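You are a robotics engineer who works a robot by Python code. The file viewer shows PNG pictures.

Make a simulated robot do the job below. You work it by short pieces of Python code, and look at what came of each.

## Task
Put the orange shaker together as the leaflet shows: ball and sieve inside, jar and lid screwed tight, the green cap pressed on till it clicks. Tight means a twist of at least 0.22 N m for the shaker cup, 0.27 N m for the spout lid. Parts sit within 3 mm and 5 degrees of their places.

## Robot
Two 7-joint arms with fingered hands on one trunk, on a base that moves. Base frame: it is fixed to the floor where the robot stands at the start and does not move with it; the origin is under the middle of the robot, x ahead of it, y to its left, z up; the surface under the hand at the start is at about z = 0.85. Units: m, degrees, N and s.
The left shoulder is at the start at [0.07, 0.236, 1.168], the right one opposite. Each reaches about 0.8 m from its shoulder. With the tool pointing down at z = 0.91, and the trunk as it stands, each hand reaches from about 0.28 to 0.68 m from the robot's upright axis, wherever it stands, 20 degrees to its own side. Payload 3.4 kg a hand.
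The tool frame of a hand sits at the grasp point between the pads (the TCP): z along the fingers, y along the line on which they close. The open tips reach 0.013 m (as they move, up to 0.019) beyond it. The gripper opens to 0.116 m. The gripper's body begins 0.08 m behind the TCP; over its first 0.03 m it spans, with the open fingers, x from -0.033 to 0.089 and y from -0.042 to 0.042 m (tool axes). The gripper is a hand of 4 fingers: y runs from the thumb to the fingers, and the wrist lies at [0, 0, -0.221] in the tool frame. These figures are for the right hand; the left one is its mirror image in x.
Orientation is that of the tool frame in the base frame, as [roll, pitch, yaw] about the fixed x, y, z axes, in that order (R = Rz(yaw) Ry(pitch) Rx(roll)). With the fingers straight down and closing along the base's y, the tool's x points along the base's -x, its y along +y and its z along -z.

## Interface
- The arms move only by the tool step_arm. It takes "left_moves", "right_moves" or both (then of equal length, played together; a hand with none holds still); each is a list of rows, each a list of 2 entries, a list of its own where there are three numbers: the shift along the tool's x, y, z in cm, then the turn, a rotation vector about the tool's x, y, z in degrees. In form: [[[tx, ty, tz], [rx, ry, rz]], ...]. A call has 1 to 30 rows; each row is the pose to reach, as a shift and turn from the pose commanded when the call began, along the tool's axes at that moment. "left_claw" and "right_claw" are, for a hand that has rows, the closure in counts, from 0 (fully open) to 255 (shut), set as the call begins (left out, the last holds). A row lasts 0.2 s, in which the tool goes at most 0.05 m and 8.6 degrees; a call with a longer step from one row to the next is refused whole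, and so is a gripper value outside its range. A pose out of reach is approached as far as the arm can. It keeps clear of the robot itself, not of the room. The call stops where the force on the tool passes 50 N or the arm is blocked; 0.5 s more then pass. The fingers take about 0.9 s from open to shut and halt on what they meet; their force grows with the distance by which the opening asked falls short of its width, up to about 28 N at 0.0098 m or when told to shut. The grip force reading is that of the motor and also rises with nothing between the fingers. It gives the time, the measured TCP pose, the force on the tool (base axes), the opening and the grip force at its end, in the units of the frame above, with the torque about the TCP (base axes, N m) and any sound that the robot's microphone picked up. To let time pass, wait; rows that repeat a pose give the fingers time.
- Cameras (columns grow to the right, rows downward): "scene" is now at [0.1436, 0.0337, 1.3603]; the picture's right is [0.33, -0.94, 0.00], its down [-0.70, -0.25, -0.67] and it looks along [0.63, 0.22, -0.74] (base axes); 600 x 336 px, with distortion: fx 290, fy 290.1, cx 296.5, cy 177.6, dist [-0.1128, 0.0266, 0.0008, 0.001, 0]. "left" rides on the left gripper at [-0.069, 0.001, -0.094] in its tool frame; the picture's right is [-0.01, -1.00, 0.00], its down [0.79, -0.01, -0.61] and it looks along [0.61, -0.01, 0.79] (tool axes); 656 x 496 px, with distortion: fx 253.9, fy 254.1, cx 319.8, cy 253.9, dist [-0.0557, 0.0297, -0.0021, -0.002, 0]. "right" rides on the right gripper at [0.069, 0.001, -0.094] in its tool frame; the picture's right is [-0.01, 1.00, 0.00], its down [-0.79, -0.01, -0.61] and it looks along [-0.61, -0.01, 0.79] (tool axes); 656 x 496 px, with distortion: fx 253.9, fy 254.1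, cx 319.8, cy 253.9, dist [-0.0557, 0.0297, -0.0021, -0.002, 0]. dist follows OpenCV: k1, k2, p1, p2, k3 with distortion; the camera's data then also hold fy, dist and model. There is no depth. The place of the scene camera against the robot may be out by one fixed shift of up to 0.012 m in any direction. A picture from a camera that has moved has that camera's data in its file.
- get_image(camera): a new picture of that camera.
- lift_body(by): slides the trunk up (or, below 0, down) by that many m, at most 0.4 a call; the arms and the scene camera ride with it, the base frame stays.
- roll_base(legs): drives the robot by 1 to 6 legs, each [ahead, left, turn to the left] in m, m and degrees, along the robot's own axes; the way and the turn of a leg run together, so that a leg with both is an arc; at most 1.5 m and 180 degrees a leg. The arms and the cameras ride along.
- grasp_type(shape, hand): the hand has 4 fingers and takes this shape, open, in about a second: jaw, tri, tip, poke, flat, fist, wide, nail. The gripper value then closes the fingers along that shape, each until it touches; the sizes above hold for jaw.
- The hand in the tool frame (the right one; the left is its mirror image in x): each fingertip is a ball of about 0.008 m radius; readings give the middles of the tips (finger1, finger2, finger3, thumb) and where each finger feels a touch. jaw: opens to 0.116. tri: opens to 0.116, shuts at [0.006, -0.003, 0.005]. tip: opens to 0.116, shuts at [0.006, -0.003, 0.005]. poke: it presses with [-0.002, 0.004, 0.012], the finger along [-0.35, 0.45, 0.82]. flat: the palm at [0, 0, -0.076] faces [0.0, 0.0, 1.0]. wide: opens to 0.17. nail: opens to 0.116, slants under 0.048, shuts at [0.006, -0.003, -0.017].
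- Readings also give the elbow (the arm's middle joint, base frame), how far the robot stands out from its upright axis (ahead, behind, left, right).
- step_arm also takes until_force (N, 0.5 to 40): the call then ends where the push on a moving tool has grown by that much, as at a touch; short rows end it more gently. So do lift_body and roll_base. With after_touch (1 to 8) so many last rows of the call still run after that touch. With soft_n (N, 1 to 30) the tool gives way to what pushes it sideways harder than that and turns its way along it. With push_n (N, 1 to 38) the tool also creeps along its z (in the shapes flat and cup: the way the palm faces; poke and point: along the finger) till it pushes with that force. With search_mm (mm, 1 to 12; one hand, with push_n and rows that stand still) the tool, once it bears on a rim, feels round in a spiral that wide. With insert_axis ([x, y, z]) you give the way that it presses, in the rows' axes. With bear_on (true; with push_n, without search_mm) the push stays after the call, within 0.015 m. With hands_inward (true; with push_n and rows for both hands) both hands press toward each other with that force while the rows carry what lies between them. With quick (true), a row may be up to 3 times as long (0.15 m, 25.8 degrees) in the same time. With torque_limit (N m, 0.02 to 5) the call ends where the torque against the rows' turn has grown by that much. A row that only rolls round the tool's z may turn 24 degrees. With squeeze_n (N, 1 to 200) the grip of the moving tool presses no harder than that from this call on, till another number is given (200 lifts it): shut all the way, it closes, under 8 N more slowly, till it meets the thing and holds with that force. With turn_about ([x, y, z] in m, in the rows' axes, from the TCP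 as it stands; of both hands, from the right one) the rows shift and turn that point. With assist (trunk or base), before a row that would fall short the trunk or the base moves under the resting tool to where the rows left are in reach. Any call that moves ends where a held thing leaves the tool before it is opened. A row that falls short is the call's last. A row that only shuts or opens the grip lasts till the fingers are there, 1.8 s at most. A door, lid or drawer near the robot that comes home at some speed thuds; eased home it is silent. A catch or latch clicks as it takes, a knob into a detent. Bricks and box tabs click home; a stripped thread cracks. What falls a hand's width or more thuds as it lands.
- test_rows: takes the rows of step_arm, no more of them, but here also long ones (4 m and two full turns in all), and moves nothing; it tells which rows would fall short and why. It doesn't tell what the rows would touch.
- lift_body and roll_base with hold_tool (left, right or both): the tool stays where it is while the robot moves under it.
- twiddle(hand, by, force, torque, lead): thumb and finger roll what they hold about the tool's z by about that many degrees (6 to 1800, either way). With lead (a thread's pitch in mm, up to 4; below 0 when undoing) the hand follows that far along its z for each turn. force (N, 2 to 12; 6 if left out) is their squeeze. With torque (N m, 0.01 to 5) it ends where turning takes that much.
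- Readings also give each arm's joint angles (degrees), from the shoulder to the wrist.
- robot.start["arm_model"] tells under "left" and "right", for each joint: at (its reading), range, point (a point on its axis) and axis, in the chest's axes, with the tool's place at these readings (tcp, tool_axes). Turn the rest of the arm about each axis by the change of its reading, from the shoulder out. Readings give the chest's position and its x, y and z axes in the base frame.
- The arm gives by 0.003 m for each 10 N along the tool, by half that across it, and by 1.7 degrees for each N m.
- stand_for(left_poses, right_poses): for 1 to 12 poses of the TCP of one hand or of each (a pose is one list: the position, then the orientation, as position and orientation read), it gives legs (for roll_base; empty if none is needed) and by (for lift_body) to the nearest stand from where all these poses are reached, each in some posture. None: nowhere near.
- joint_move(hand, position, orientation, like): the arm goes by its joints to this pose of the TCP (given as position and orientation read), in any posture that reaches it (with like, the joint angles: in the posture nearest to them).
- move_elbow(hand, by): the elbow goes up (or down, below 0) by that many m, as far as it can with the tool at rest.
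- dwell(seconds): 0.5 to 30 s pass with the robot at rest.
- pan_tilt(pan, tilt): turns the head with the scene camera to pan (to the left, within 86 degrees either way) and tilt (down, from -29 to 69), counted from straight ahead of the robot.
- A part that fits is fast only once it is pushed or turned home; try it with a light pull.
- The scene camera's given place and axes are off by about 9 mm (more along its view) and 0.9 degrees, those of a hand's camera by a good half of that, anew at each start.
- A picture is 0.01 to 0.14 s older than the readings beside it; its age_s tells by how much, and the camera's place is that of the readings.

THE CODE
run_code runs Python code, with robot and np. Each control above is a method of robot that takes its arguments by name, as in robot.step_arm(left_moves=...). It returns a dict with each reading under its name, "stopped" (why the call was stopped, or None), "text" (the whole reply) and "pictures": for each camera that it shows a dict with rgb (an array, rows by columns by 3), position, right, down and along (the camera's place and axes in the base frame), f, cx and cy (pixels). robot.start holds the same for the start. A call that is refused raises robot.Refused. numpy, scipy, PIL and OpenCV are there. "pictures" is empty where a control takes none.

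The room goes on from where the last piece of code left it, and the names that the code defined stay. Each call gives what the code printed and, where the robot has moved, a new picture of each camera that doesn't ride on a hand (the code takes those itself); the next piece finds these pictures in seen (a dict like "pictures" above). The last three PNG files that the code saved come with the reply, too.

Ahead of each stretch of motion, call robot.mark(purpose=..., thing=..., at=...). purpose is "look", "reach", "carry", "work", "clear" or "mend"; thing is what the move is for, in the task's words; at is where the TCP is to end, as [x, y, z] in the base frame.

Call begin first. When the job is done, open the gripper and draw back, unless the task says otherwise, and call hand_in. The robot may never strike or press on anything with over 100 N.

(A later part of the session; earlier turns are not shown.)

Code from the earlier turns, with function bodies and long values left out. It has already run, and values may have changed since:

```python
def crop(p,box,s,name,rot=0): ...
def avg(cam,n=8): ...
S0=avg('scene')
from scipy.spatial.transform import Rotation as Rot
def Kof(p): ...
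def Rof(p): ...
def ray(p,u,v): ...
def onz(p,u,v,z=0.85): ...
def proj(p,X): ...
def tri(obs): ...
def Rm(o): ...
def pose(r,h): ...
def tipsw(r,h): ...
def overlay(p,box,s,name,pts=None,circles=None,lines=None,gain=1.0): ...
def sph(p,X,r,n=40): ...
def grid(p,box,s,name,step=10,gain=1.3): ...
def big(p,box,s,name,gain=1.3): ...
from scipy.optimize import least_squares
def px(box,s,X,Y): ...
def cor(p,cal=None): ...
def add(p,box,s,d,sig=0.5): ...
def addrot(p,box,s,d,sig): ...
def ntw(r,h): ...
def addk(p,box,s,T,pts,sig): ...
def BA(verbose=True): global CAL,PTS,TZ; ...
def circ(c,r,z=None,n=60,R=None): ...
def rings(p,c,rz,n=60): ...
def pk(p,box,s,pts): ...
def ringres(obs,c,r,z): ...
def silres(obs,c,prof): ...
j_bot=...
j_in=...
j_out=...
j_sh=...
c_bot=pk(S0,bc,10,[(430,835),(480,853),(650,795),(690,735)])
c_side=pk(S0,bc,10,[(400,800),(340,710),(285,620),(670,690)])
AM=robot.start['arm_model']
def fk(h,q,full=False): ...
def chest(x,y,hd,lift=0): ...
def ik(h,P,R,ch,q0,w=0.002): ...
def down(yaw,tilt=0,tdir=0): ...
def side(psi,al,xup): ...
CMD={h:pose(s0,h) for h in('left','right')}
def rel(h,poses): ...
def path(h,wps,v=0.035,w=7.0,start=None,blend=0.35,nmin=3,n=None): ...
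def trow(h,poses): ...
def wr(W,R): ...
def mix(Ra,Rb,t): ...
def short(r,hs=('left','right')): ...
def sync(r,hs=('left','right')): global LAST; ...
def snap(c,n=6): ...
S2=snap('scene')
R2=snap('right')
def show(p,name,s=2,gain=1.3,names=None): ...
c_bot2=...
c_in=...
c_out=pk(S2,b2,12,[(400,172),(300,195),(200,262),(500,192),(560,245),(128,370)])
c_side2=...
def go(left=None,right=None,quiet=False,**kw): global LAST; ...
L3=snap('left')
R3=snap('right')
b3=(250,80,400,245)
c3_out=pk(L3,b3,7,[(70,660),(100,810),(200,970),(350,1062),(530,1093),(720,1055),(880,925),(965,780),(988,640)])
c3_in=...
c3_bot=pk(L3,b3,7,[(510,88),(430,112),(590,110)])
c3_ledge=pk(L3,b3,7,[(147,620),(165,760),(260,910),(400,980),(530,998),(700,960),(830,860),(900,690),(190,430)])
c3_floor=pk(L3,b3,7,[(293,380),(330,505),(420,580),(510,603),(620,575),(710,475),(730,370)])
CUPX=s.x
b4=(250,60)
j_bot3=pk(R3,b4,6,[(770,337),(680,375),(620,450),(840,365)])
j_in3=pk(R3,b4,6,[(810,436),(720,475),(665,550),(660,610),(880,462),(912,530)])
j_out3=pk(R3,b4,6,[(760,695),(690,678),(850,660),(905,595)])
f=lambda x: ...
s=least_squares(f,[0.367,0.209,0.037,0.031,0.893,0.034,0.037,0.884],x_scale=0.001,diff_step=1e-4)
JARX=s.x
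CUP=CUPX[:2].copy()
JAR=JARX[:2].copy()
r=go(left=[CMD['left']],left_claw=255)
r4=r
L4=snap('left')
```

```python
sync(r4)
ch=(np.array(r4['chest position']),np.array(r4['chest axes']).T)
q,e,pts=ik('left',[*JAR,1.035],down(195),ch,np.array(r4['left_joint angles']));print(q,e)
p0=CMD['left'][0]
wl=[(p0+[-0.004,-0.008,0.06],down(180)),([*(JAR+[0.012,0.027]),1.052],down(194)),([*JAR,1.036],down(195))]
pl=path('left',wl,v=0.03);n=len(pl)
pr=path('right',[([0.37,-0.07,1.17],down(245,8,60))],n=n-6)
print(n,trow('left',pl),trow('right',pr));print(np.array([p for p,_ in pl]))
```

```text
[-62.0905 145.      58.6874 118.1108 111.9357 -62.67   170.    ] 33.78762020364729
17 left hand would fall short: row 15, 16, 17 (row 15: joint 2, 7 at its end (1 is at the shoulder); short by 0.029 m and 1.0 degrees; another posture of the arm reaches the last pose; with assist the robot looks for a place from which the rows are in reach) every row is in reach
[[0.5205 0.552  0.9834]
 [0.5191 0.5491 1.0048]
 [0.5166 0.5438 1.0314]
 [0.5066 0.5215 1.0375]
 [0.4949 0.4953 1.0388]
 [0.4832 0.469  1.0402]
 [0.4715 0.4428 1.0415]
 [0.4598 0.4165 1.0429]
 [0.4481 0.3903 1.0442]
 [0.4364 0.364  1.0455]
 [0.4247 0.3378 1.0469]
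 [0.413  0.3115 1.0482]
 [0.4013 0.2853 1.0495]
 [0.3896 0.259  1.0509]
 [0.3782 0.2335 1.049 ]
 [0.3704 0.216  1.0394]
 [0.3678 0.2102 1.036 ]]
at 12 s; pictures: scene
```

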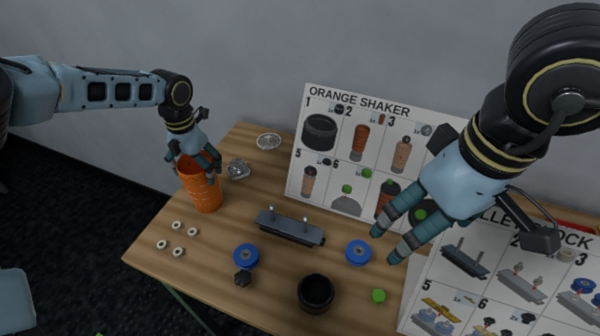

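```python
for yaw in(185,180,175,170,165):
    wl=[(p0+[-0.004,-0.008,0.06],down(180)),([*(JAR+[0.012,0.027]),1.052],down(yaw)),([*JAR,1.036],down(yaw))]
    q,e,pts=ik('left',[*JAR,1.035],down(yaw),ch,np.array(r4['left_joint angles']))
    print(yaw,np.round(q),round(e,2),pts[3],trow('left',path('left',wl,v=0.03)+[([*JAR,1.01],down(yaw))])[:140])
```

```text
185 [-64. 145.  62. 121. 105. -65. 170.] 19.43 [0.2919 0.5122 1.3614] left hand would fall short: row 16, 17, 18 (row 16: joint 2, 7 at its end (1 is at the shoulder); short by 0.019 m and 0.0 degrees; another 
180 [-64. 145.  63. 123. 103. -65. 170.] 15.48 [0.2919 0.5121 1.3617] left hand would fall short: row 16, 17, 18 (row 16: joint 1, 2, 7 at its end (1 is at the shoulder); short by 0.007 m and 0.0 degrees; anoth
175 [-64. 145.  63. 124. 102. -65. 167.] 15.2 [0.2918 0.5121 1.3617] left hand would fall short: row 16, 17, 18 (row 16: joint 1, 2 at its end (1 is at the shoulder); short by 0.007 m and 0.0 degrees; another 
170 [-64. 145.  63. 124. 102. -65. 162.] 15.2 [0.2918 0.5121 1.3617] left hand would fall short: row 16, 17, 18 (row 16: joint 1, 2 at its end (1 is at the shoulder); short by 0.007 m and 0.0 degrees; another 
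165 [-64. 145.  63. 124. 102. -65. 157.] 15.2 [0.2918 0.5121 1.3617] left hand would fall short: row 16, 17, 18 (row 16: joint 1, 2 at its end (1 is at the shoulder); short by 0.007 m and 0.0 degrees; another
at 12 s; pictures: scene
```

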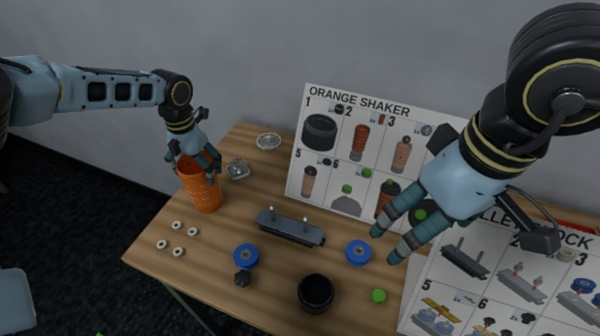

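```python
def fkw(h,q,ch):
    P,R,pts,_=fk(h,q,True);c,Rc=ch;return Rc@P+c,Rc@R,pts@Rc.T+c
def margin(h,q): rg=np.array(AM[h]['range']);return np.minimum(q-rg[:,0],rg[:,1]-q)
qc=np.array(r4['left_joint angles'])
print('model check',fkw('left',qc,ch)[0],r4['left_position'])
pu=p0+[-0.01,-0.02,0.08]
qu,e,_=ik('left',pu,down(180),ch,qc);print('up',np.round(qu),e)
for q0 in([60,35,-70,115,50,-100,150],[80,40,-90,115,70,-90,150],[100,35,-110,115,90,-80,150],[110,35,-125,115,100,-70,150]):
    q,e,pts=ik('left',[*JAR,1.07],down(170),ch,np.array(q0,float),w=0.01);print(np.round(q),round(e,2),'elbow',pts[3])
    for t in np.linspace(0,1,6)[1:-1]:
        P,R,pts=fkw('left',qu+(q-qu)*t,ch);print('    ',round(t,1),P,'tilt',round(np.degrees(np.arccos(-R[2,2]))),'cup bottom',P+R[:,2]*0.126)
```

```text
model check [0.519  0.5523 0.978 ] [0.521, 0.5529, 0.9763]
up [-49. 129.  30.  84. 119. -70. 104.] 3.137404433309788e-05
[  66.   29.  -62.  120.   78. -113.  163.] 0.0 elbow [0.3065 0.4866 1.1782]
     0.2 [0.4193 0.6219 1.0489] tilt 5 cup bottom [0.4112 0.615  0.9233]
     0.4 [0.3673 0.5789 0.9945] tilt 16 cup bottom [0.3489 0.5485 0.8737]
     0.6 [0.371  0.453  0.9716] tilt 25 cup bottom [0.3416 0.409  0.8572]
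     0.8 [0.3817 0.3134 1.0078] tilt 20 cup bottom [0.3508 0.2822 0.8897]
[ 85.  34. -81. 120.  89. -97. 165.] 0.0 elbow [0.3126 0.5074 1.2522]
     0.2 [0.4291 0.6224 1.0575] tilt 4 cup bottom [0.4283 0.6135 0.9318]
     0.4 [0.3905 0.5699 1.0067] tilt 17 cup bottom [0.3853 0.5329 0.8863]
     0.6 [0.4009 0.4287 0.9936] tilt 27 cup bottom [0.3847 0.3736 0.8814]
     0.8 [0.3964 0.2858 1.0326] tilt 23 cup bottom [0.3726 0.2439 0.9162]
[ 106.   34. -101.  120.  100.  -82.  164.] 0.0 elbow [0.306  0.5062 1.3299]
     0.2 [0.4366 0.6237 1.0626] tilt 7 cup bottom [0.4436 0.6109 0.9375]
     0.4 [0.4142 0.5526 1.0141] tilt 22 cup bottom [0.4226 0.5056 0.8976]
     0.6 [0.4302 0.3865 1.0177] tilt 34 cup bottom [0.4257 0.317  0.9127]
     0.8 [0.404  0.242  1.0594] tilt 27 cup bottom [0.3847 0.1881 0.9471]
[ 119.   31. -113.  120.  108.  -72.  161.] 0.0 elbow [0.2952 0.4934 1.3778]
     0.2 [0.4409 0.6229 1.0636] tilt 9 cup bottom [0.4529 0.6062 0.9392]
     0.4 [0.4304 0.5341 1.0178] tilt 28 cup bottom [0.4471 0.4783 0.9061]
     0.6 [0.4461 0.348  1.0367] tilt 40 cup bottom [0.4464 0.2678 0.9396]
     0.8 [0.401  0.2063 1.0768] tilt 31 cup bottom [0.3818 0.1449 0.9684]
at 12 s; pictures: none, as the robot has not moved
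```

```python
q=cor(S2);q0_=cor(S0)
SIEVE=tri([(q,*px((110,110),5,795,158)),(q0_,*px((165,85),14,848,322))]);print('sieve',SIEVE,onz(q,*px((110,110),5,795,158),TZ+0.006),onz(q0_,*px((165,85),14,848,322),TZ+0.006))
print('ball',tri([(cor(R2),*px((330,30),4.5,925,608)),(q0_,*px((165,85),14,310,620)),(q,*px((165,135),12,865,385))]))
SV=np.array([0.795,0.492,0.872]);BL=np.array([0.637,0.518,0.88])
def best(h,P,R,ch,seeds):
    out=None
    for q0 in seeds:
        q,e,pts=ik(h,P,R,ch,np.array(q0,float),w=0.01)
        m=margin(h,q)[:6].min() if e<0.5 else -e
        if out is None or m>out[0]: out=(m,q,pts)
    return out
sA=[[-55,138,45,120,110,-65,120],[-40,138,40,120,115,-65,120]]
sB=[[80,35,-80,60,80,-70,100],[95,40,-95,120,95,-85,100]]
for x,y,hd in[(0.045,0.18,-20),(0.05,0.16,-25),(0.03,0.2,-25),(0.06,0.14,-18),(0.02,0.22,-32),(0.04,0.12,-20)]:
  for lift in(0.1,0.04):
    c=chest(x,y,hd,lift)
    a=best('left',[*JAR,1.015],down(150),c,sA);b=best('left',SV,down(190,30,12),c,sB);d=best('left',[*JAR,1.05],down(100,30,-80),c,sB);e=best('left',BL,down(190,0,12),c,sB)
    print((x,y,hd,lift),'jarA',round(a[0]),np.round(a[1]),'| sieve',round(b[0]),np.round(b[1]),'| place',round(d[0]),'ball',round(e[0]))
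```

```text
sieve (array([0.7997, 0.495 , 0.854 ]), array([0.0011, 0.0011])) [0.7956 0.4938 0.8565] [0.798  0.4928 0.8565]
ball (array([0.6454, 0.5292, 0.8765]), array([0.0006, 0.0021, 0.0025]))
(0.045, 0.18, -20, 0.1) jarA 3 [-50. 140.  45. 141.  98. -57. 167.] | sieve 48 [ 61.  54. -83.  50.  68. -41. 128.] | place -44 ball 49
(0.045, 0.18, -20, 0.04) jarA 3 [-32. 143.  42. 141. 118. -56. 156.] | sieve 59 [ 66.  61. -81.  61.  66. -49. 129.] | place -43 ball 43
(0.05, 0.16, -25, 0.1) jarA -21 [-36. 145.  29. 142. 111. -48. 158.] | sieve 55 [ 58.  66. -85.  57.  71. -38. 129.] | place -62 ball 53
(0.05, 0.16, -25, 0.04) jarA -22 [-24. 141.  31. 142. 126. -57. 149.] | sieve 62 [ 65.  73. -85.  67.  70. -45. 130.] | place -61 ball 44
(0.03, 0.2, -25, 0.1) jarA 4 [-49. 137.  43. 140.  98. -58. 168.] | sieve 50 [ 58.  59. -81.  52.  67. -41. 130.] | place -44 ball 51
(0.03, 0.2, -25, 0.04) jarA 3 [-30. 141.  39. 141. 118. -57. 157.] | sieve 60 [ 62.  65. -76.  62.  65. -50. 131.] | place -42 ball 43
(0.06, 0.14, -18, 0.1) jarA -15 [-40. 145.  35. 142. 107. -50. 157.] | sieve 48 [ 60.  56. -82.  50.  70. -40. 122.] | place -54 ball 49
(0.06, 0.14, -18, 0.04) jarA -16 [-27. 143.  36. 142. 124. -57. 147.] | sieve 59 [ 65.  63. -81.  61.  68. -48. 125.] | place -53 ball 43
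(0.02, 0.22, -32, 0.1) jarA -1 [-38. 139.  31. 142. 102. -50. 169.] | sieve 55 [ 58.  68. -86.  57.  70. -38. 136.] | place -51 ball 53
(0.02, 0.22, -32, 0.04) jarA -1 [-26. 137.  33. 142. 117. -58. 160.] | sieve 61 [ 65.  75. -86.  66.  69. -46. 136.] | place -49 ball 45
(0.04, 0.12, -20, 0.1) jarA -17 [-31. 145.  22. 142. 112. -45. 147.] | sieve 36 [ 67.  54. -98.  38.  91. -35. 110.] | place -47 ball 49
(0.04, 0.12, -20, 0.04) jarA -18 [-21. 137.  27. 142. 123. -59. 141.] | sieve 49 [ 66.  62. -82.  51.  76. -46. 116.] | place -47 ball 43
at 12 s; pictures: none, as the robot has not moved
```

```python
for x,y,hd in[(0.0,0.14,-20),(0.0,0.14,-27),(0.0,0.2,-20),(-0.02,0.2,-28),(-0.02,0.24,-30),(0.0,0.18,-15),(0.0,0.17,-24)]:
  for lift in(0.1,0.03):
    c=chest(x,y,hd,lift)
    a=best('left',[*JAR,1.015],down(140),c,sA);b=best('left',SV,down(190,30,12),c,sB)
    ds=[best('left',[*JAR,1.05],down(td+180,30,td),c,[[80,35,-80,120,80,-70,j7] for j7 in(-100,100)]) for td in(12,-45,-90,90,180)]
    print((x,y,hd,lift),'jarA',round(a[0]),np.round(a[1]),'| sieve',round(b[0]),np.round(b[1]),'| place',[round(d[0]) for d in ds])
```

```text
(0.0, 0.14, -20, 0.1) jarA 6 [-40. 134.  31. 138. 101. -55. 141.] | sieve -13 [ 62.  37. -67.  11.  76. -37.  94.] | place [-32, -57, -10, 2, 19]
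(0.0, 0.14, -20, 0.03) jarA 6 [-29. 129.  36. 138. 114. -65. 135.] | sieve 23 [ 75.  46. -95.  25.  93. -45. 103.] | place [-30, -51, -9, 2, 13]
(0.0, 0.14, -27, 0.1) jarA -8 [-28. 131.  16. 142. 103. -52. 140.] | sieve 13 [ 62.  48. -89.  15. 102. -37.  93.] | place [-50, -73, -25, 2, 20]
(0.0, 0.14, -27, 0.03) jarA -7 [-14. 126.  19. 142. 117. -65. 133.] | sieve 41 [ 76.  64. -99.  43.  91. -42. 111.] | place [-48, -68, -23, 2, 12]
(0.0, 0.2, -20, 0.1) jarA 4 [-53. 143.  46. 131. 102. -58. 148.] | sieve -4 [ 64.  31. -70.  11.  72. -40. 103.] | place [-1, -40, -3, 2, 22]
(0.0, 0.2, -20, 0.03) jarA 8 [-43. 139.  51. 131. 115. -66. 142.] | sieve 36 [  78.   46. -100.   38.   84.  -45.  119.] | place [2, -35, -2, 2, 17]
(-0.02, 0.2, -28, 0.1) jarA 9 [-41. 136.  31. 135. 103. -54. 147.] | sieve -2 [ 61.  40. -64.  11.  74. -40.  99.] | place [-15, -51, -10, 2, 22]
(-0.02, 0.2, -28, 0.03) jarA 9 [-30. 132.  35. 135. 115. -64. 140.] | sieve 38 [  77.   57. -100.   40.   87.  -44.  117.] | place [-13, -45, -9, 2, 15]
(-0.02, 0.24, -30, 0.1) jarA 10 [-50. 137.  41. 131. 101. -59. 152.] | sieve 27 [ 67.  49. -99.  29.  90. -37. 118.] | place [3, -41, -7, 2, 23]
(-0.02, 0.24, -30, 0.03) jarA 13 [-41. 133.  46. 131. 113. -68. 147.] | sieve 45 [  78.   60. -101.   47.   81.  -45.  127.] | place [3, -36, -6, 2, 17]
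(0.0, 0.18, -15, 0.1) jarA 2 [-54. 145.  47. 129. 103. -58. 144.] | sieve -18 [ 65.  27. -71.  11.  70. -37. 102.] | place [2, -33, 4, 2, 20]
(0.0, 0.18, -15, 0.03) jarA 5 [-45. 142.  53. 129. 115. -66. 138.] | sieve -2 [ 74.  28. -78.  11.  77. -47. 101.] | place [3, -29, 5, 2, 15]
(0.0, 0.17, -24, 0.1) jarA 5 [-40. 136.  32. 139. 101. -54. 147.] | sieve 13 [ 65.  41. -92.  15.  98. -38. 100.] | place [-27, -60, -17, 2, 21]
(0.0, 0.17, -24, 0.03) jarA 6 [-29. 131.  36. 138. 115. -64. 140.] | sieve 41 [  77.   57. -100.   43.   86.  -44.  117.] | place [-25, -54, -16, 2, 15]
at 12 s; pictures: none, as the robot has not moved
```

```python
JR=np.array([0.349,0.292])
wl=[(p0+[-0.004,-0.008,0.06],down(180)),([*JR,1.055],down(180))]
pl=path('left',wl,v=0.03);print(len(pl),trow('left',pl))
print(trow('left',[wl[0],wl[1],([*JR,1.02],down(180))]+[([*JR,1.015],down(180-a)) for a in(60,120,180,240,300,325)]))
print(robot.stand_for(left_poses=[[*map(float,SV),*map(float,Rot.from_matrix(down(190,30,12)).as_euler('xyz',degrees=True))],[*map(float,JAR),1.02,180,0,150]])['text'])
```

```text
15 every row is in reach
left hand would fall short: row 7, 8, 9 (row 7: joint 2, 7 at its end (1 is at the shoulder); short by 0.002 m and 110.0 degrees; another posture of the arm reaches the last pose; with assist the robot looks for a place from which the rows are in reach)
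legs: [[0.15, 0.075, 0.0], [0.0, 0.0, -15.0]]
by: 0.0
at 12 s; pictures: scene
```

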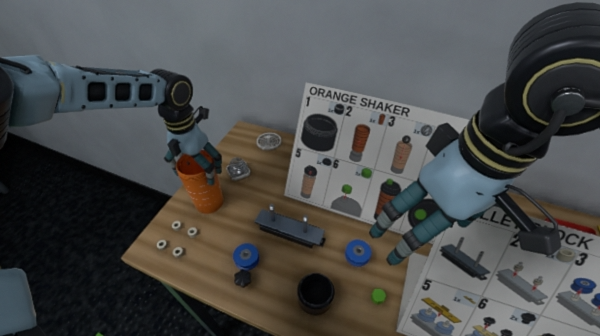

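```python
def rel(h,poses):
    p0,R0_=CMD[h];out=[];prev=np.zeros(3)
    for p,R in poses:
        v=Rot.from_matrix(R0_.T@R).as_rotvec();a=np.linalg.norm(v)
        if a>1e-6:
            v2=v*(a-2*np.pi)/a
            if np.linalg.norm(v2-prev)<np.linalg.norm(v-prev): v=v2
        prev=v;out.append([list(map(float,100*R0_.T@(np.array(p)-p0))),list(map(float,np.degrees(v)))])
    return out
print(trow('left',[wl[0],wl[1],([*JR,1.02],down(180))]+[([*JR,1.015],down(180-a)) for a in(60,120,180,240,300,325)]))
```

```text
every row is in reach
at 12 s; pictures: scene
```

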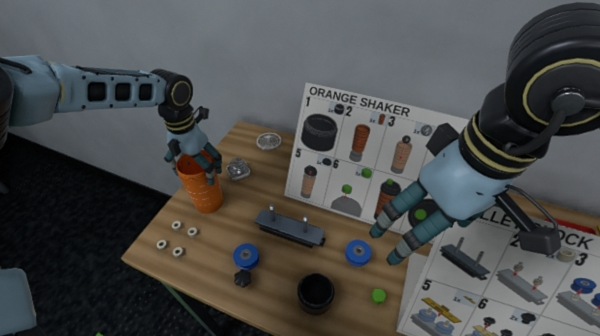

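```python
robot.mark(purpose='carry',thing='shaker cup',at=[*map(float,JAR),1.02])
r=go(left=pl)
assert r['stopped'] is None and r['left_grip_width']>0.06
r=robot.roll_base(legs=[[-0.033,0.108,-30]]);short(r);sync(r);r5=r
S5=snap('scene');L5=snap('left');R5=snap('right');show(S5,'a.png',2.5);show(L5,'b.png');show(R5,'c.png')
```

```text
t 15.7 stopped: None | base [0.0005, 0.1394, 0.1] chest z 1.2683
left [0.3474, 0.2946, 1.0537] [180.0, 0.1, 180.0] F [0.3, 0.4, -0.9] M [0.01, 0.02, 0.02] w 0.0721 gf 28.0 q [-42.1, 139.4, 43.3, 132.4, 110.7, -60.4, 161.6] elb [0.2325, 0.5397, 1.4174]
   tips [[-0.019, 0.0446, 0.005], [0.0193, 0.0453, 0.0046], [0.0187, -0.0449, 0.0051], [-0.0189, -0.0444, 0.0038]]
  > left_touch: [[-0.0158, 0.0409, 0.005], [0.0166, 0.0405, 0.0046], [0.0157, -0.0412, 0.0045], [-0.0184, -0.0391, 0.0045]]
  > left joints allow a turn about the tool's z of: [330.0, -10.0]
t 18.5 stopped: None | base [-0.0039, 0.2491, -29.7] chest z 1.2686
left [0.3725, 0.2116, 1.0547] [179.9, 0.1, 150.3] F [0.2, -0.6, -0.9] M [0.02, 0.01, -0.01] w 0.0722 gf 28.0 q [-42.1, 139.4, 43.2, 132.4, 110.5, -60.3, 161.6] elb [0.394, 0.4797, 1.4199]
   tips [[-0.019, 0.0446, 0.005], [0.0193, 0.0453, 0.0046], [0.0187, -0.0449, 0.0051], [-0.0189, -0.0444, 0.0038]]
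right [0.2999, 0.0111, 1.1714] [177.9, 8.0, -165.1] F [0.7, 0.5, 0.8] M [0.01, 0.02, 0.0] w 0.0999 gf 0.0 q [118.7, 36.3, -96.2, 116.6, -67.3, 82.0, 124.3] elb [0.0516, -0.2128, 1.3782]
   tips [[0.0195, 0.0582, 0.0044], [-0.0186, 0.0582, 0.005], [-0.0194, -0.0583, 0.0048], [0.0185, -0.0585, 0.0045]]
  > left_touch: [[-0.0157, 0.0408, 0.0051], [0.0178, 0.0414, 0.0041], [0.0154, -0.0396, 0.0039], [-0.0177, -0.0392, 0.0038]]
at 18 s; pictures: scene, a.png, b.png, c.png
```

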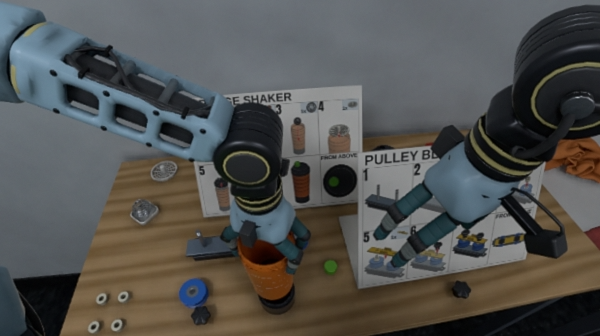

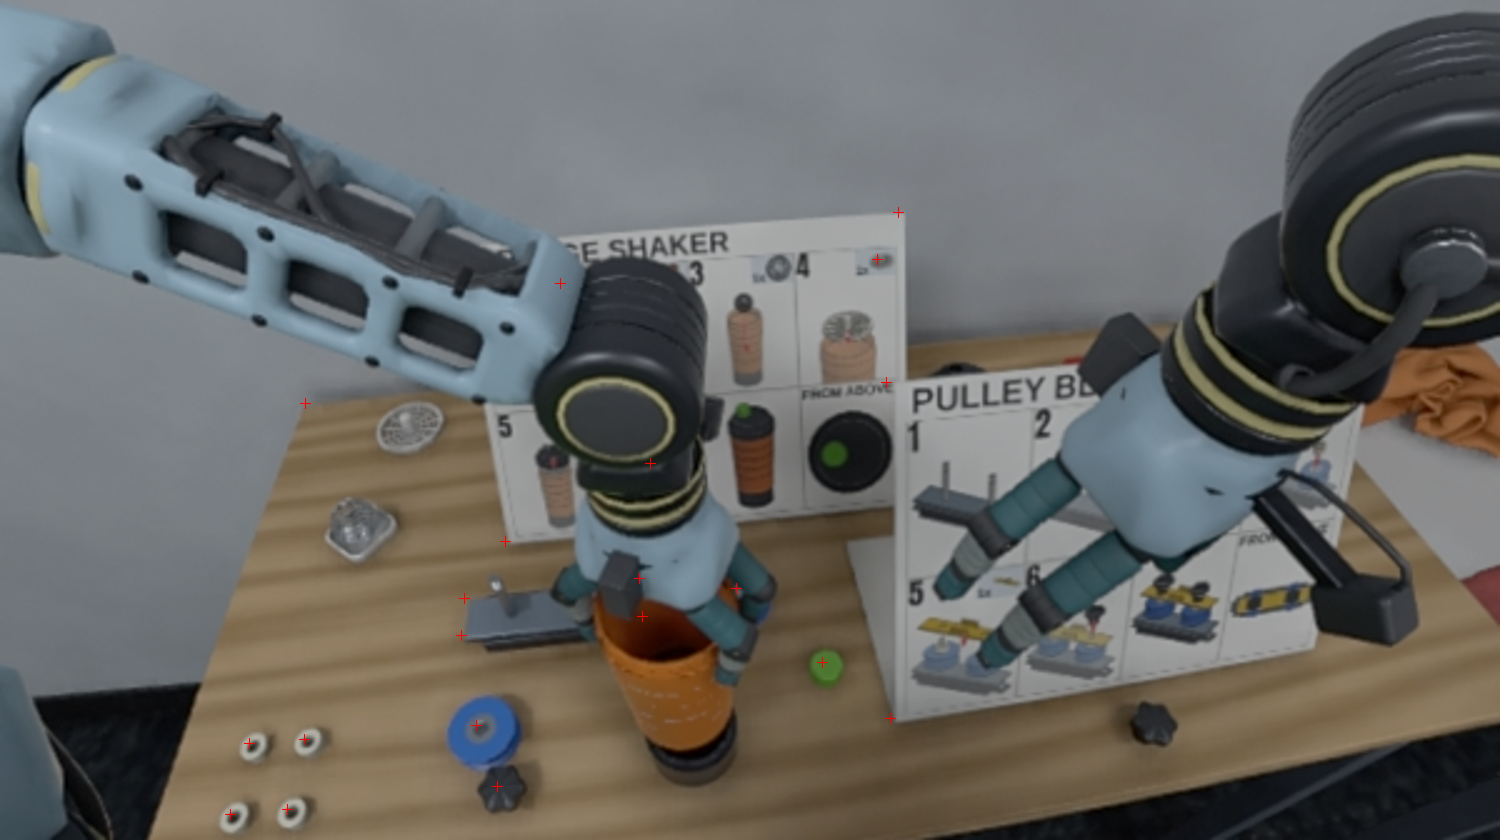

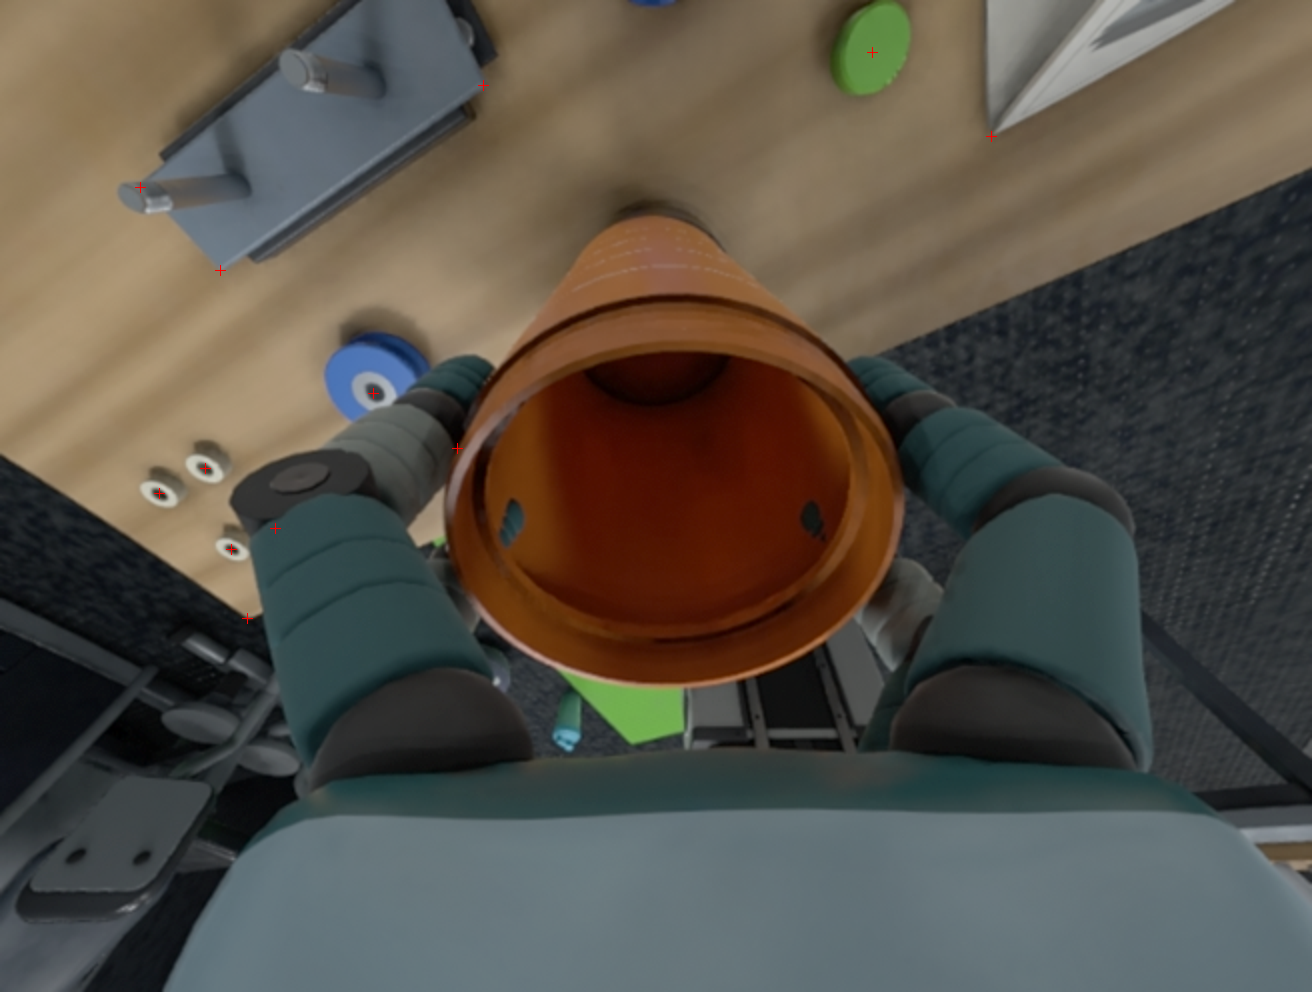

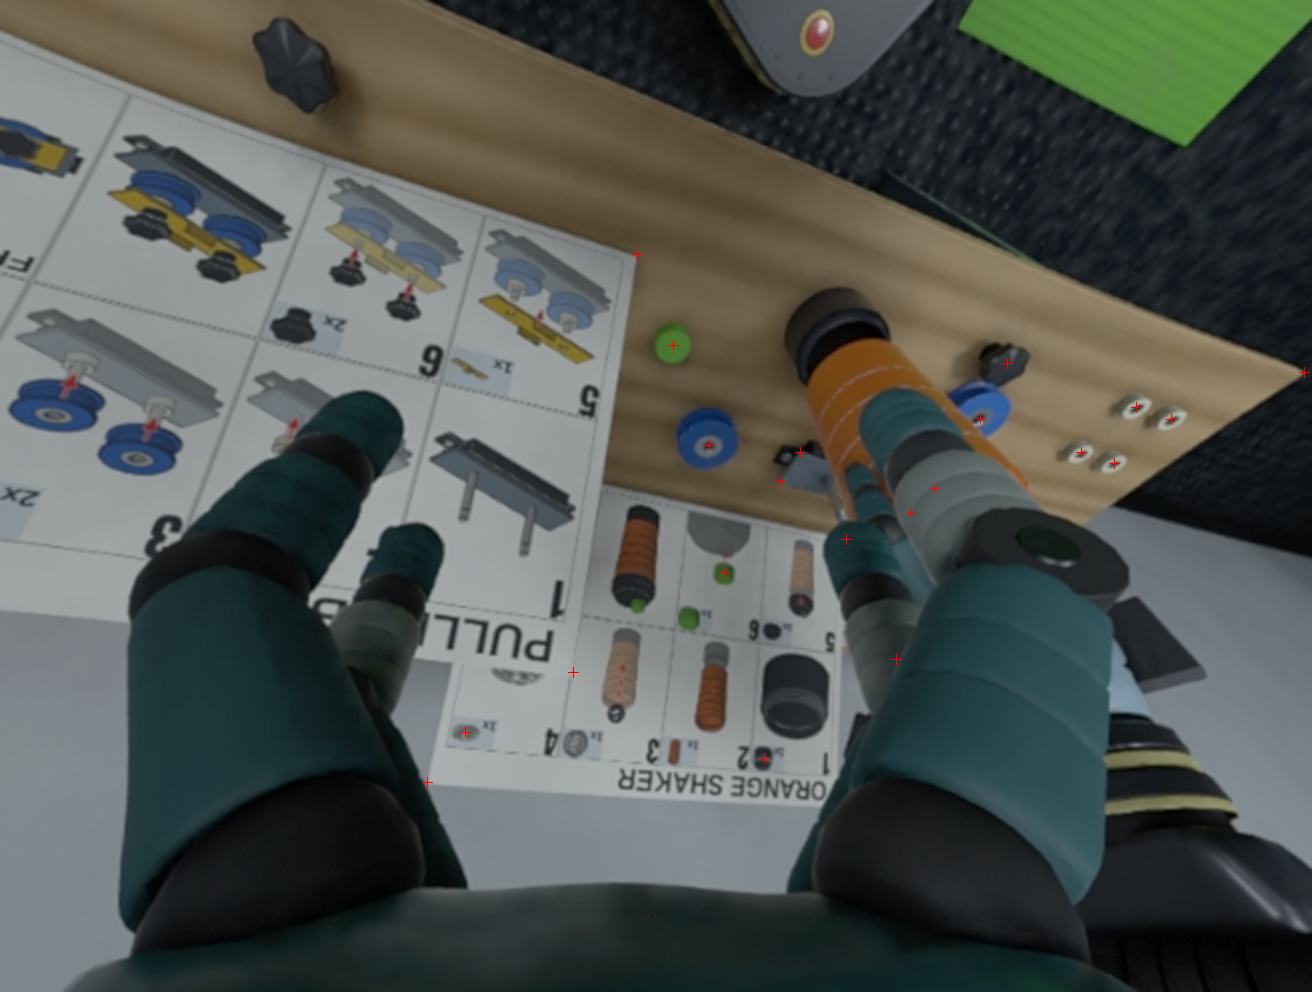

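```python
big(L5,(210,85,465,355),4.5,'a.png',gain=1.5);big(R5,(380,135,480,225),11,'b.png',gain=1.8);big(S5,(230,235,320,325),11,'c.png',gain=1.8)
```

```text
at 18 s; pictures: a.png, b.png, c.png
```

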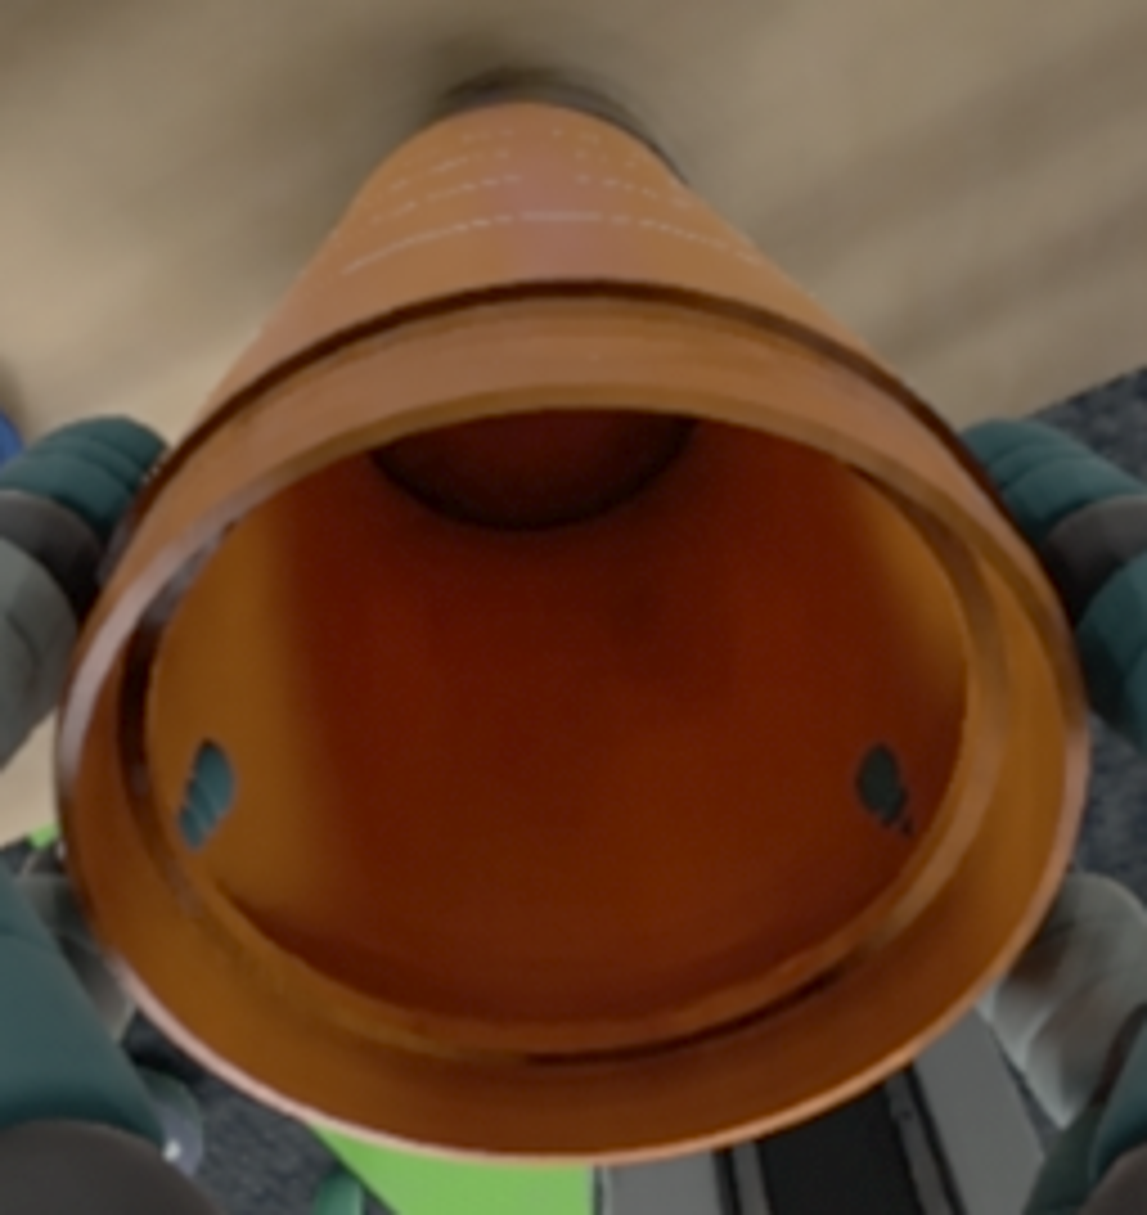

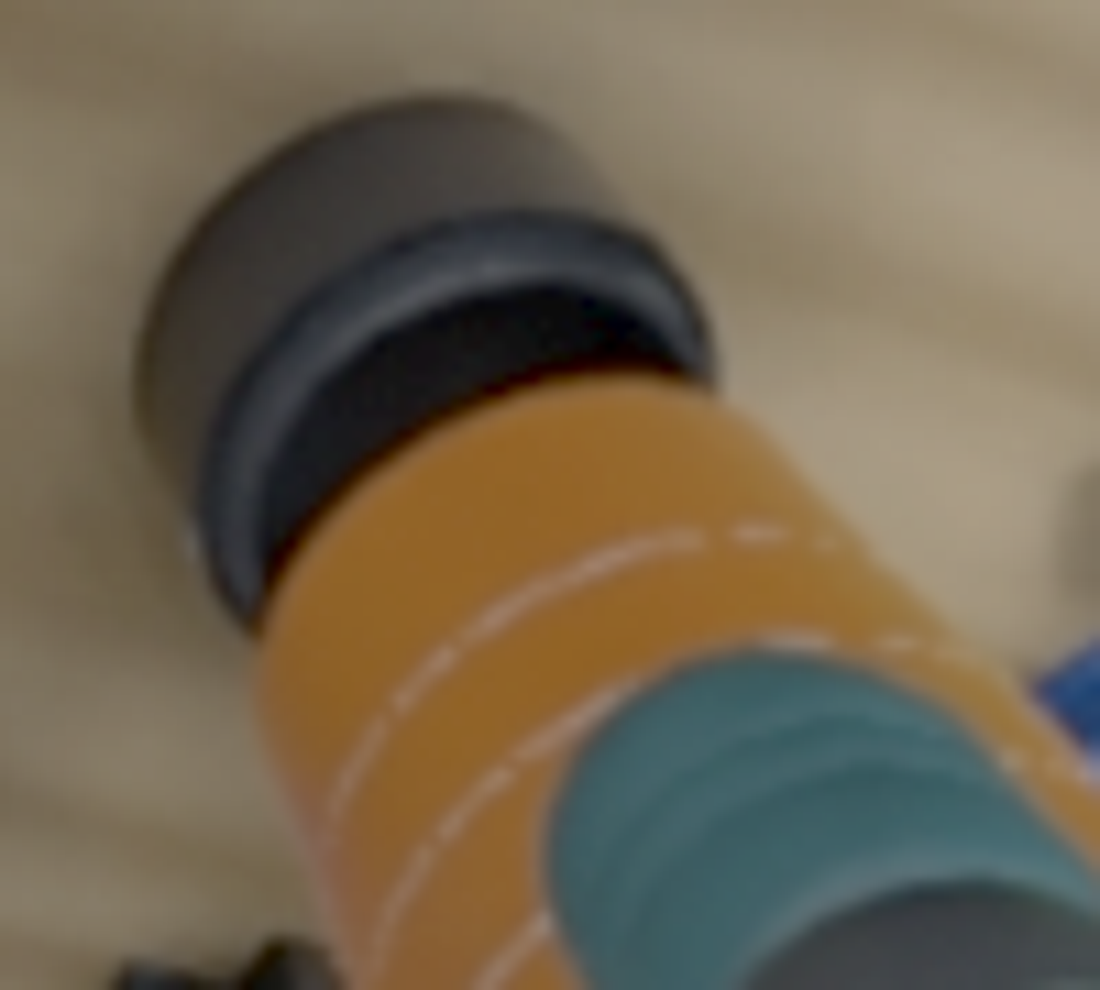

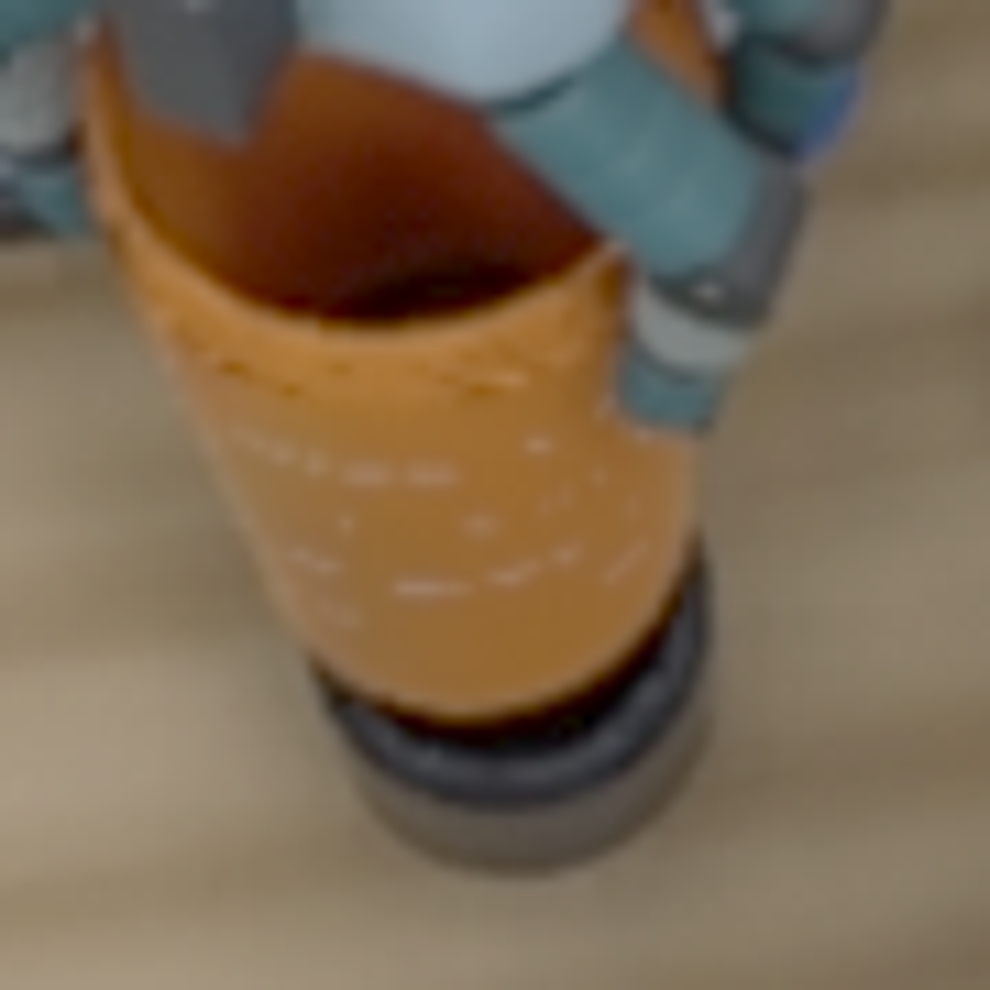

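```python
pL,RL=pose(r5,'left');zb=pL[2]-0.1258
def fitc(obs,r,z,x0):
    s=least_squares(lambda x:ringres(obs,x,r,z),x0,x_scale=0.001,diff_step=1e-4);return s.x,np.round(s.fun,1)
def fitm(lst,x0):
    s=least_squares(lambda x:np.concatenate([ringres(o,x,r,z) for o,r,z in lst]),x0,x_scale=0.001,diff_step=1e-4);return s.x,np.round(s.fun,1)
b=(210,85)
cb=pk(L5,b,4.5,[(520,102),(450,117),(400,150),(600,120),(660,160)])
rim_o=pk(L5,b,4.5,[(57,780),(85,910),(200,1050),(380,1140),(560,1165),(750,1140),(950,1040),(1060,880),(1090,740)])
rim_i=pk(L5,b,4.5,[(580,408),(420,432),(270,500),(760,432),(900,492)])
fl=pk(L5,b,4.5,[(375,460),(450,513),(530,527),(620,503),(690,432)])
a=fitc(cb,0.0385,zb,pL[:2]);print('L foot',a,a[0]-pL[:2]);a=fitc(fl,0.035,zb+0.011,pL[:2]);print('L floor',a,a[0]-pL[:2])
s=least_squares(lambda x:np.r_[ringres(rim_o,x[:2],x[3],x[2]),ringres(rim_i,x[:2],x[4],x[2]),(x[3]-0.0427)/0.0003],[*pL[:2],zb+0.153,0.0427,0.0403],x_scale=0.001,diff_step=1e-4);print('L rim',s.x,s.x[:3]-pL,np.round(s.fun,1))
b=(380,135)
print('R foot',fitc(pk(R5,b,11,[(262,640),(320,520),(420,435),(540,385),(640,375),(730,402)]),0.0385,zb,pL[:2]))
print('R jar',fitm([(pk(R5,b,11,[(135,380),(180,260),(300,140),(430,95),(520,110)]),0.0378,TZ+0.001),(pk(R5,b,11,[(262,510),(310,400),(420,315),(540,283),(640,305)]),0.0306,0.8977)],JAR))
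b=(230,235)
print('S foot',fitc(pk(S5,b,11,[(320,665),(390,708),(470,722),(570,697),(650,630),(690,555)]),0.0385,zb,pL[:2]))
print('S jar',fitm([(pk(S5,b,11,[(370,800),(440,858),(520,876),(610,848),(690,770)]),0.0378,TZ+0.001),(pk(S5,b,11,[(370,745),(440,795),(510,803),(600,775),(680,700),(710,610)]),0.0386,0.8906)],JAR))
print(pL,JAR)
```

```text
L foot (array([0.3743, 0.2118]), array([ 0.4,  0.2, -0.4, -0.2, -0.2])) [0.0018 0.0002]
L floor (array([0.3723, 0.2125]), array([ 0.6, -0.2, -0.4,  0.2,  0.3])) [-0.0002  0.0009]
L rim [0.3736 0.2108 1.0832 0.0427 0.0407] [ 0.0011 -0.0008  0.0285] [ 0.5 -0.1 -0.8 -0.6 -0.3  0.7  1.7 -0.9 -0.1  0.2  0.3 -0.  -0.4 -0.  -0. ]
R foot (array([0.374 , 0.2102]), array([-0.5,  0.2,  0.2,  0.1,  0.1, -0.3]))
R jar (array([0.3689, 0.2103]), array([ 0.1, -0.6, -0.4, -0.1, -0.4,  0.3,  0.5,  0.1,  0.2,  0.6]))
S foot (array([0.3677, 0.2088]), array([ 0. ,  0. ,  0. , -0. , -0.1,  0.1]))
S jar (array([0.3655, 0.2061]), array([-0.1,  0.5,  0.8,  0.5,  0.3, -1. , -0.1, -0.1, -0.4, -0.5, -0.5]))
[0.3725 0.2116 1.0547] [0.3678 0.2102]
at 18 s; pictures: none, as the robot has not moved
```

```python
T=np.array([0.3680,0.2103]);Rj=down(150.3)
zs=[1.050,1.044,1.039,1.034,1.030,1.027]+list(np.arange(1.0255,1.011,-0.0015))
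p0=CMD['left'][0]
rows=[([*(p0[:2]+(T-p0[:2])*min(1,(i+1)/3)),z],Rj) for i,z in enumerate(zs)]
r=go(left=rows,until_force=3);r6=r
R6=snap('right');S6=snap('scene');big(R6,(380,135,480,225),11,'b.png',gain=1.8);big(S6,(230,235,320,325),11,'c.png',gain=1.8)
```

```text
t 21.4 stopped: stopped in row 12 (left hand): the force on the tool changed by as much as was asked; the commanded pose now lies on the row's line, as far along as the tool got | base [-0.0039, 0.2491, -29.7] chest z 1.2689
left [0.3691, 0.2097, 1.0202] [179.9, 0.0, 150.3] F [0.3, 0.1, -0.2] M [0.04, 0.02, -0.03] w 0.0721 gf 28.3 q [-48.6, 140.4, 43.2, 132.5, 103.5, -57.7, 166.1] elb [0.407, 0.4718, 1.4012]
   tips [[-0.019, 0.0446, 0.005], [0.0193, 0.0453, 0.0046], [0.0193, -0.0438, 0.0053], [-0.0194, -0.0426, 0.0033]]
  > left_touch: [[-0.0164, 0.0411, 0.0052], [0.0168, 0.0416, 0.0034], [0.0163, -0.0404, 0.0033], [-0.0178, -0.0397, 0.0032]]
  > left joints allow a turn about the tool's z of: [340.0, -10.0]
  > stopped in row 12 (left hand): the force on the tool changed by as much as was asked; the commanded pose now lies on the row's line, as far along as the tool got
at 21 s; pictures: scene, b.png, c.png
```

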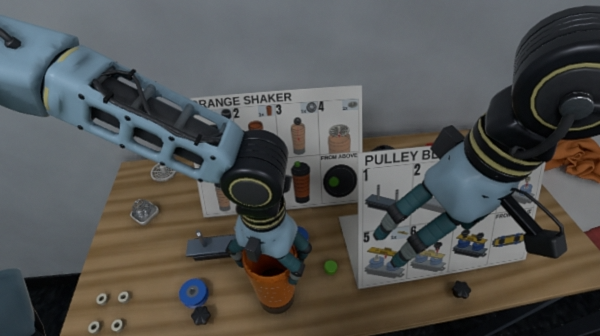

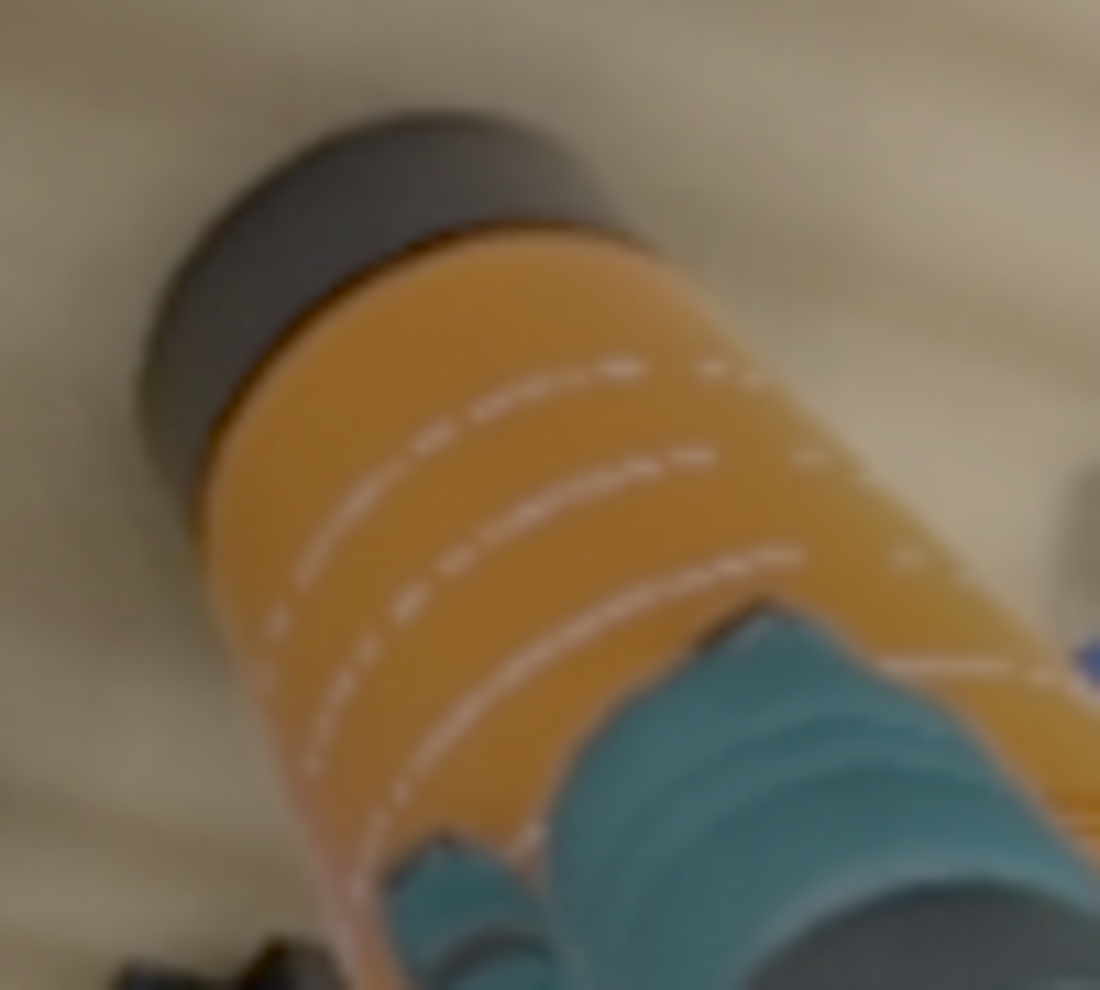

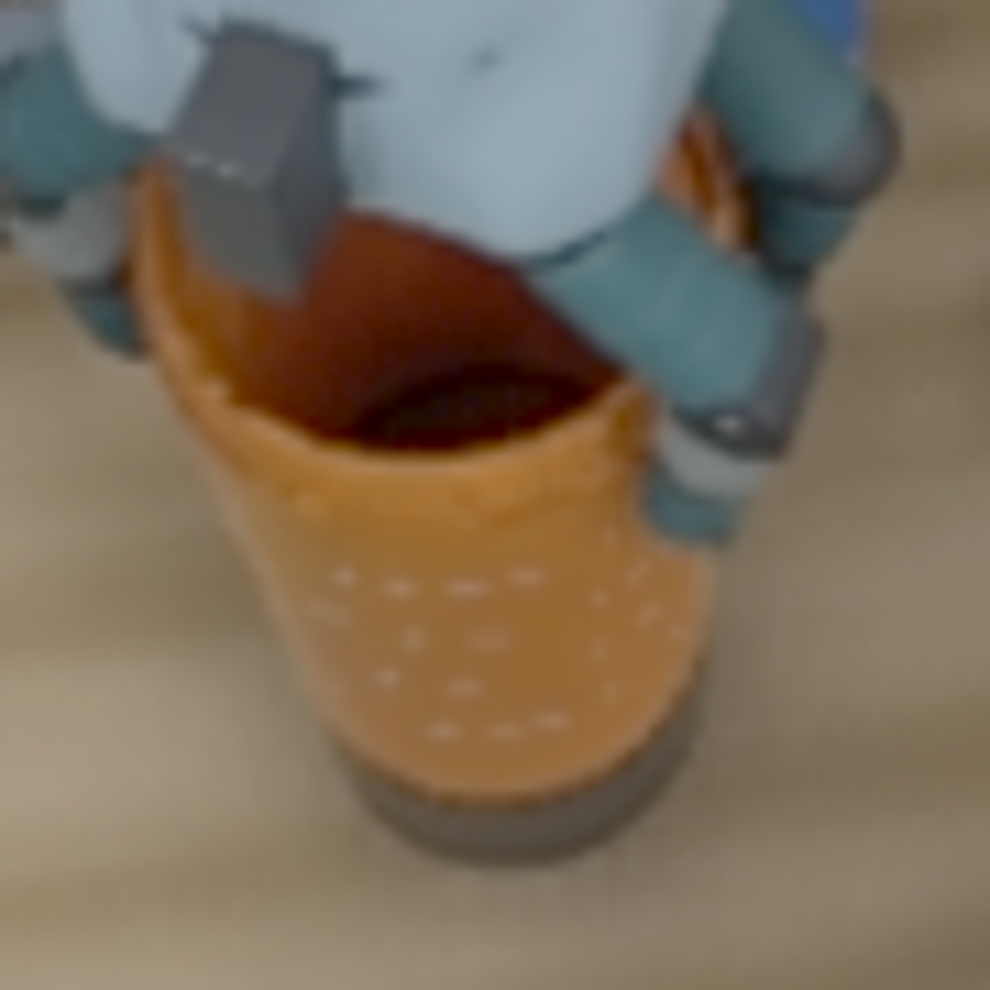

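```python
def roll(total,step,ease=True):
    n=int(np.ceil(abs(total)/step))+(1 if ease else 0);t=np.arange(1,n+1.)
    u=np.where(t<2,t*t/4,t-1)/(n-1) if ease else t/n
    return [[[0,0,0],[0,0,float(total*a)]] for a in u]
robot.mark(purpose='work',thing='shaker cup',at=[0.369,0.21,1.014])
r=robot.step_arm(left_moves=roll(180,15),push_n=12,torque_limit=0.3);short(r,['left']);sync(r,['left']);r7=r
R7=snap('right');big(R7,(380,135,480,225),11,'b.png',gain=1.8)
```

```text
t 24.7 stopped: None | base [-0.0039, 0.2491, -29.7] chest z 1.2696
left [0.3694, 0.2093, 1.0187] [-179.6, -0.1, -29.6] F [0.1, 1.4, 9.3] M [0.07, -0.03, 0.07] w 0.0722 gf 28.3 q [-55.1, 136.6, 49.0, 132.1, 99.1, -63.1, -12.3] elb [0.4196, 0.475, 1.3759]
   tips [[-0.019, 0.0446, 0.005], [0.0193, 0.0453, 0.0046], [0.0185, -0.0454, 0.005], [-0.0188, -0.0434, 0.0035]]
  > left_touch: [[-0.0153, 0.0411, 0.005], [0.017, 0.0406, 0.0042], [0.0152, -0.0405, 0.0047], [-0.0179, -0.039, 0.0033]]
  > left joints allow a turn about the tool's z of: [160.0, -180.0]
at 25 s; pictures: scene, b.png
```

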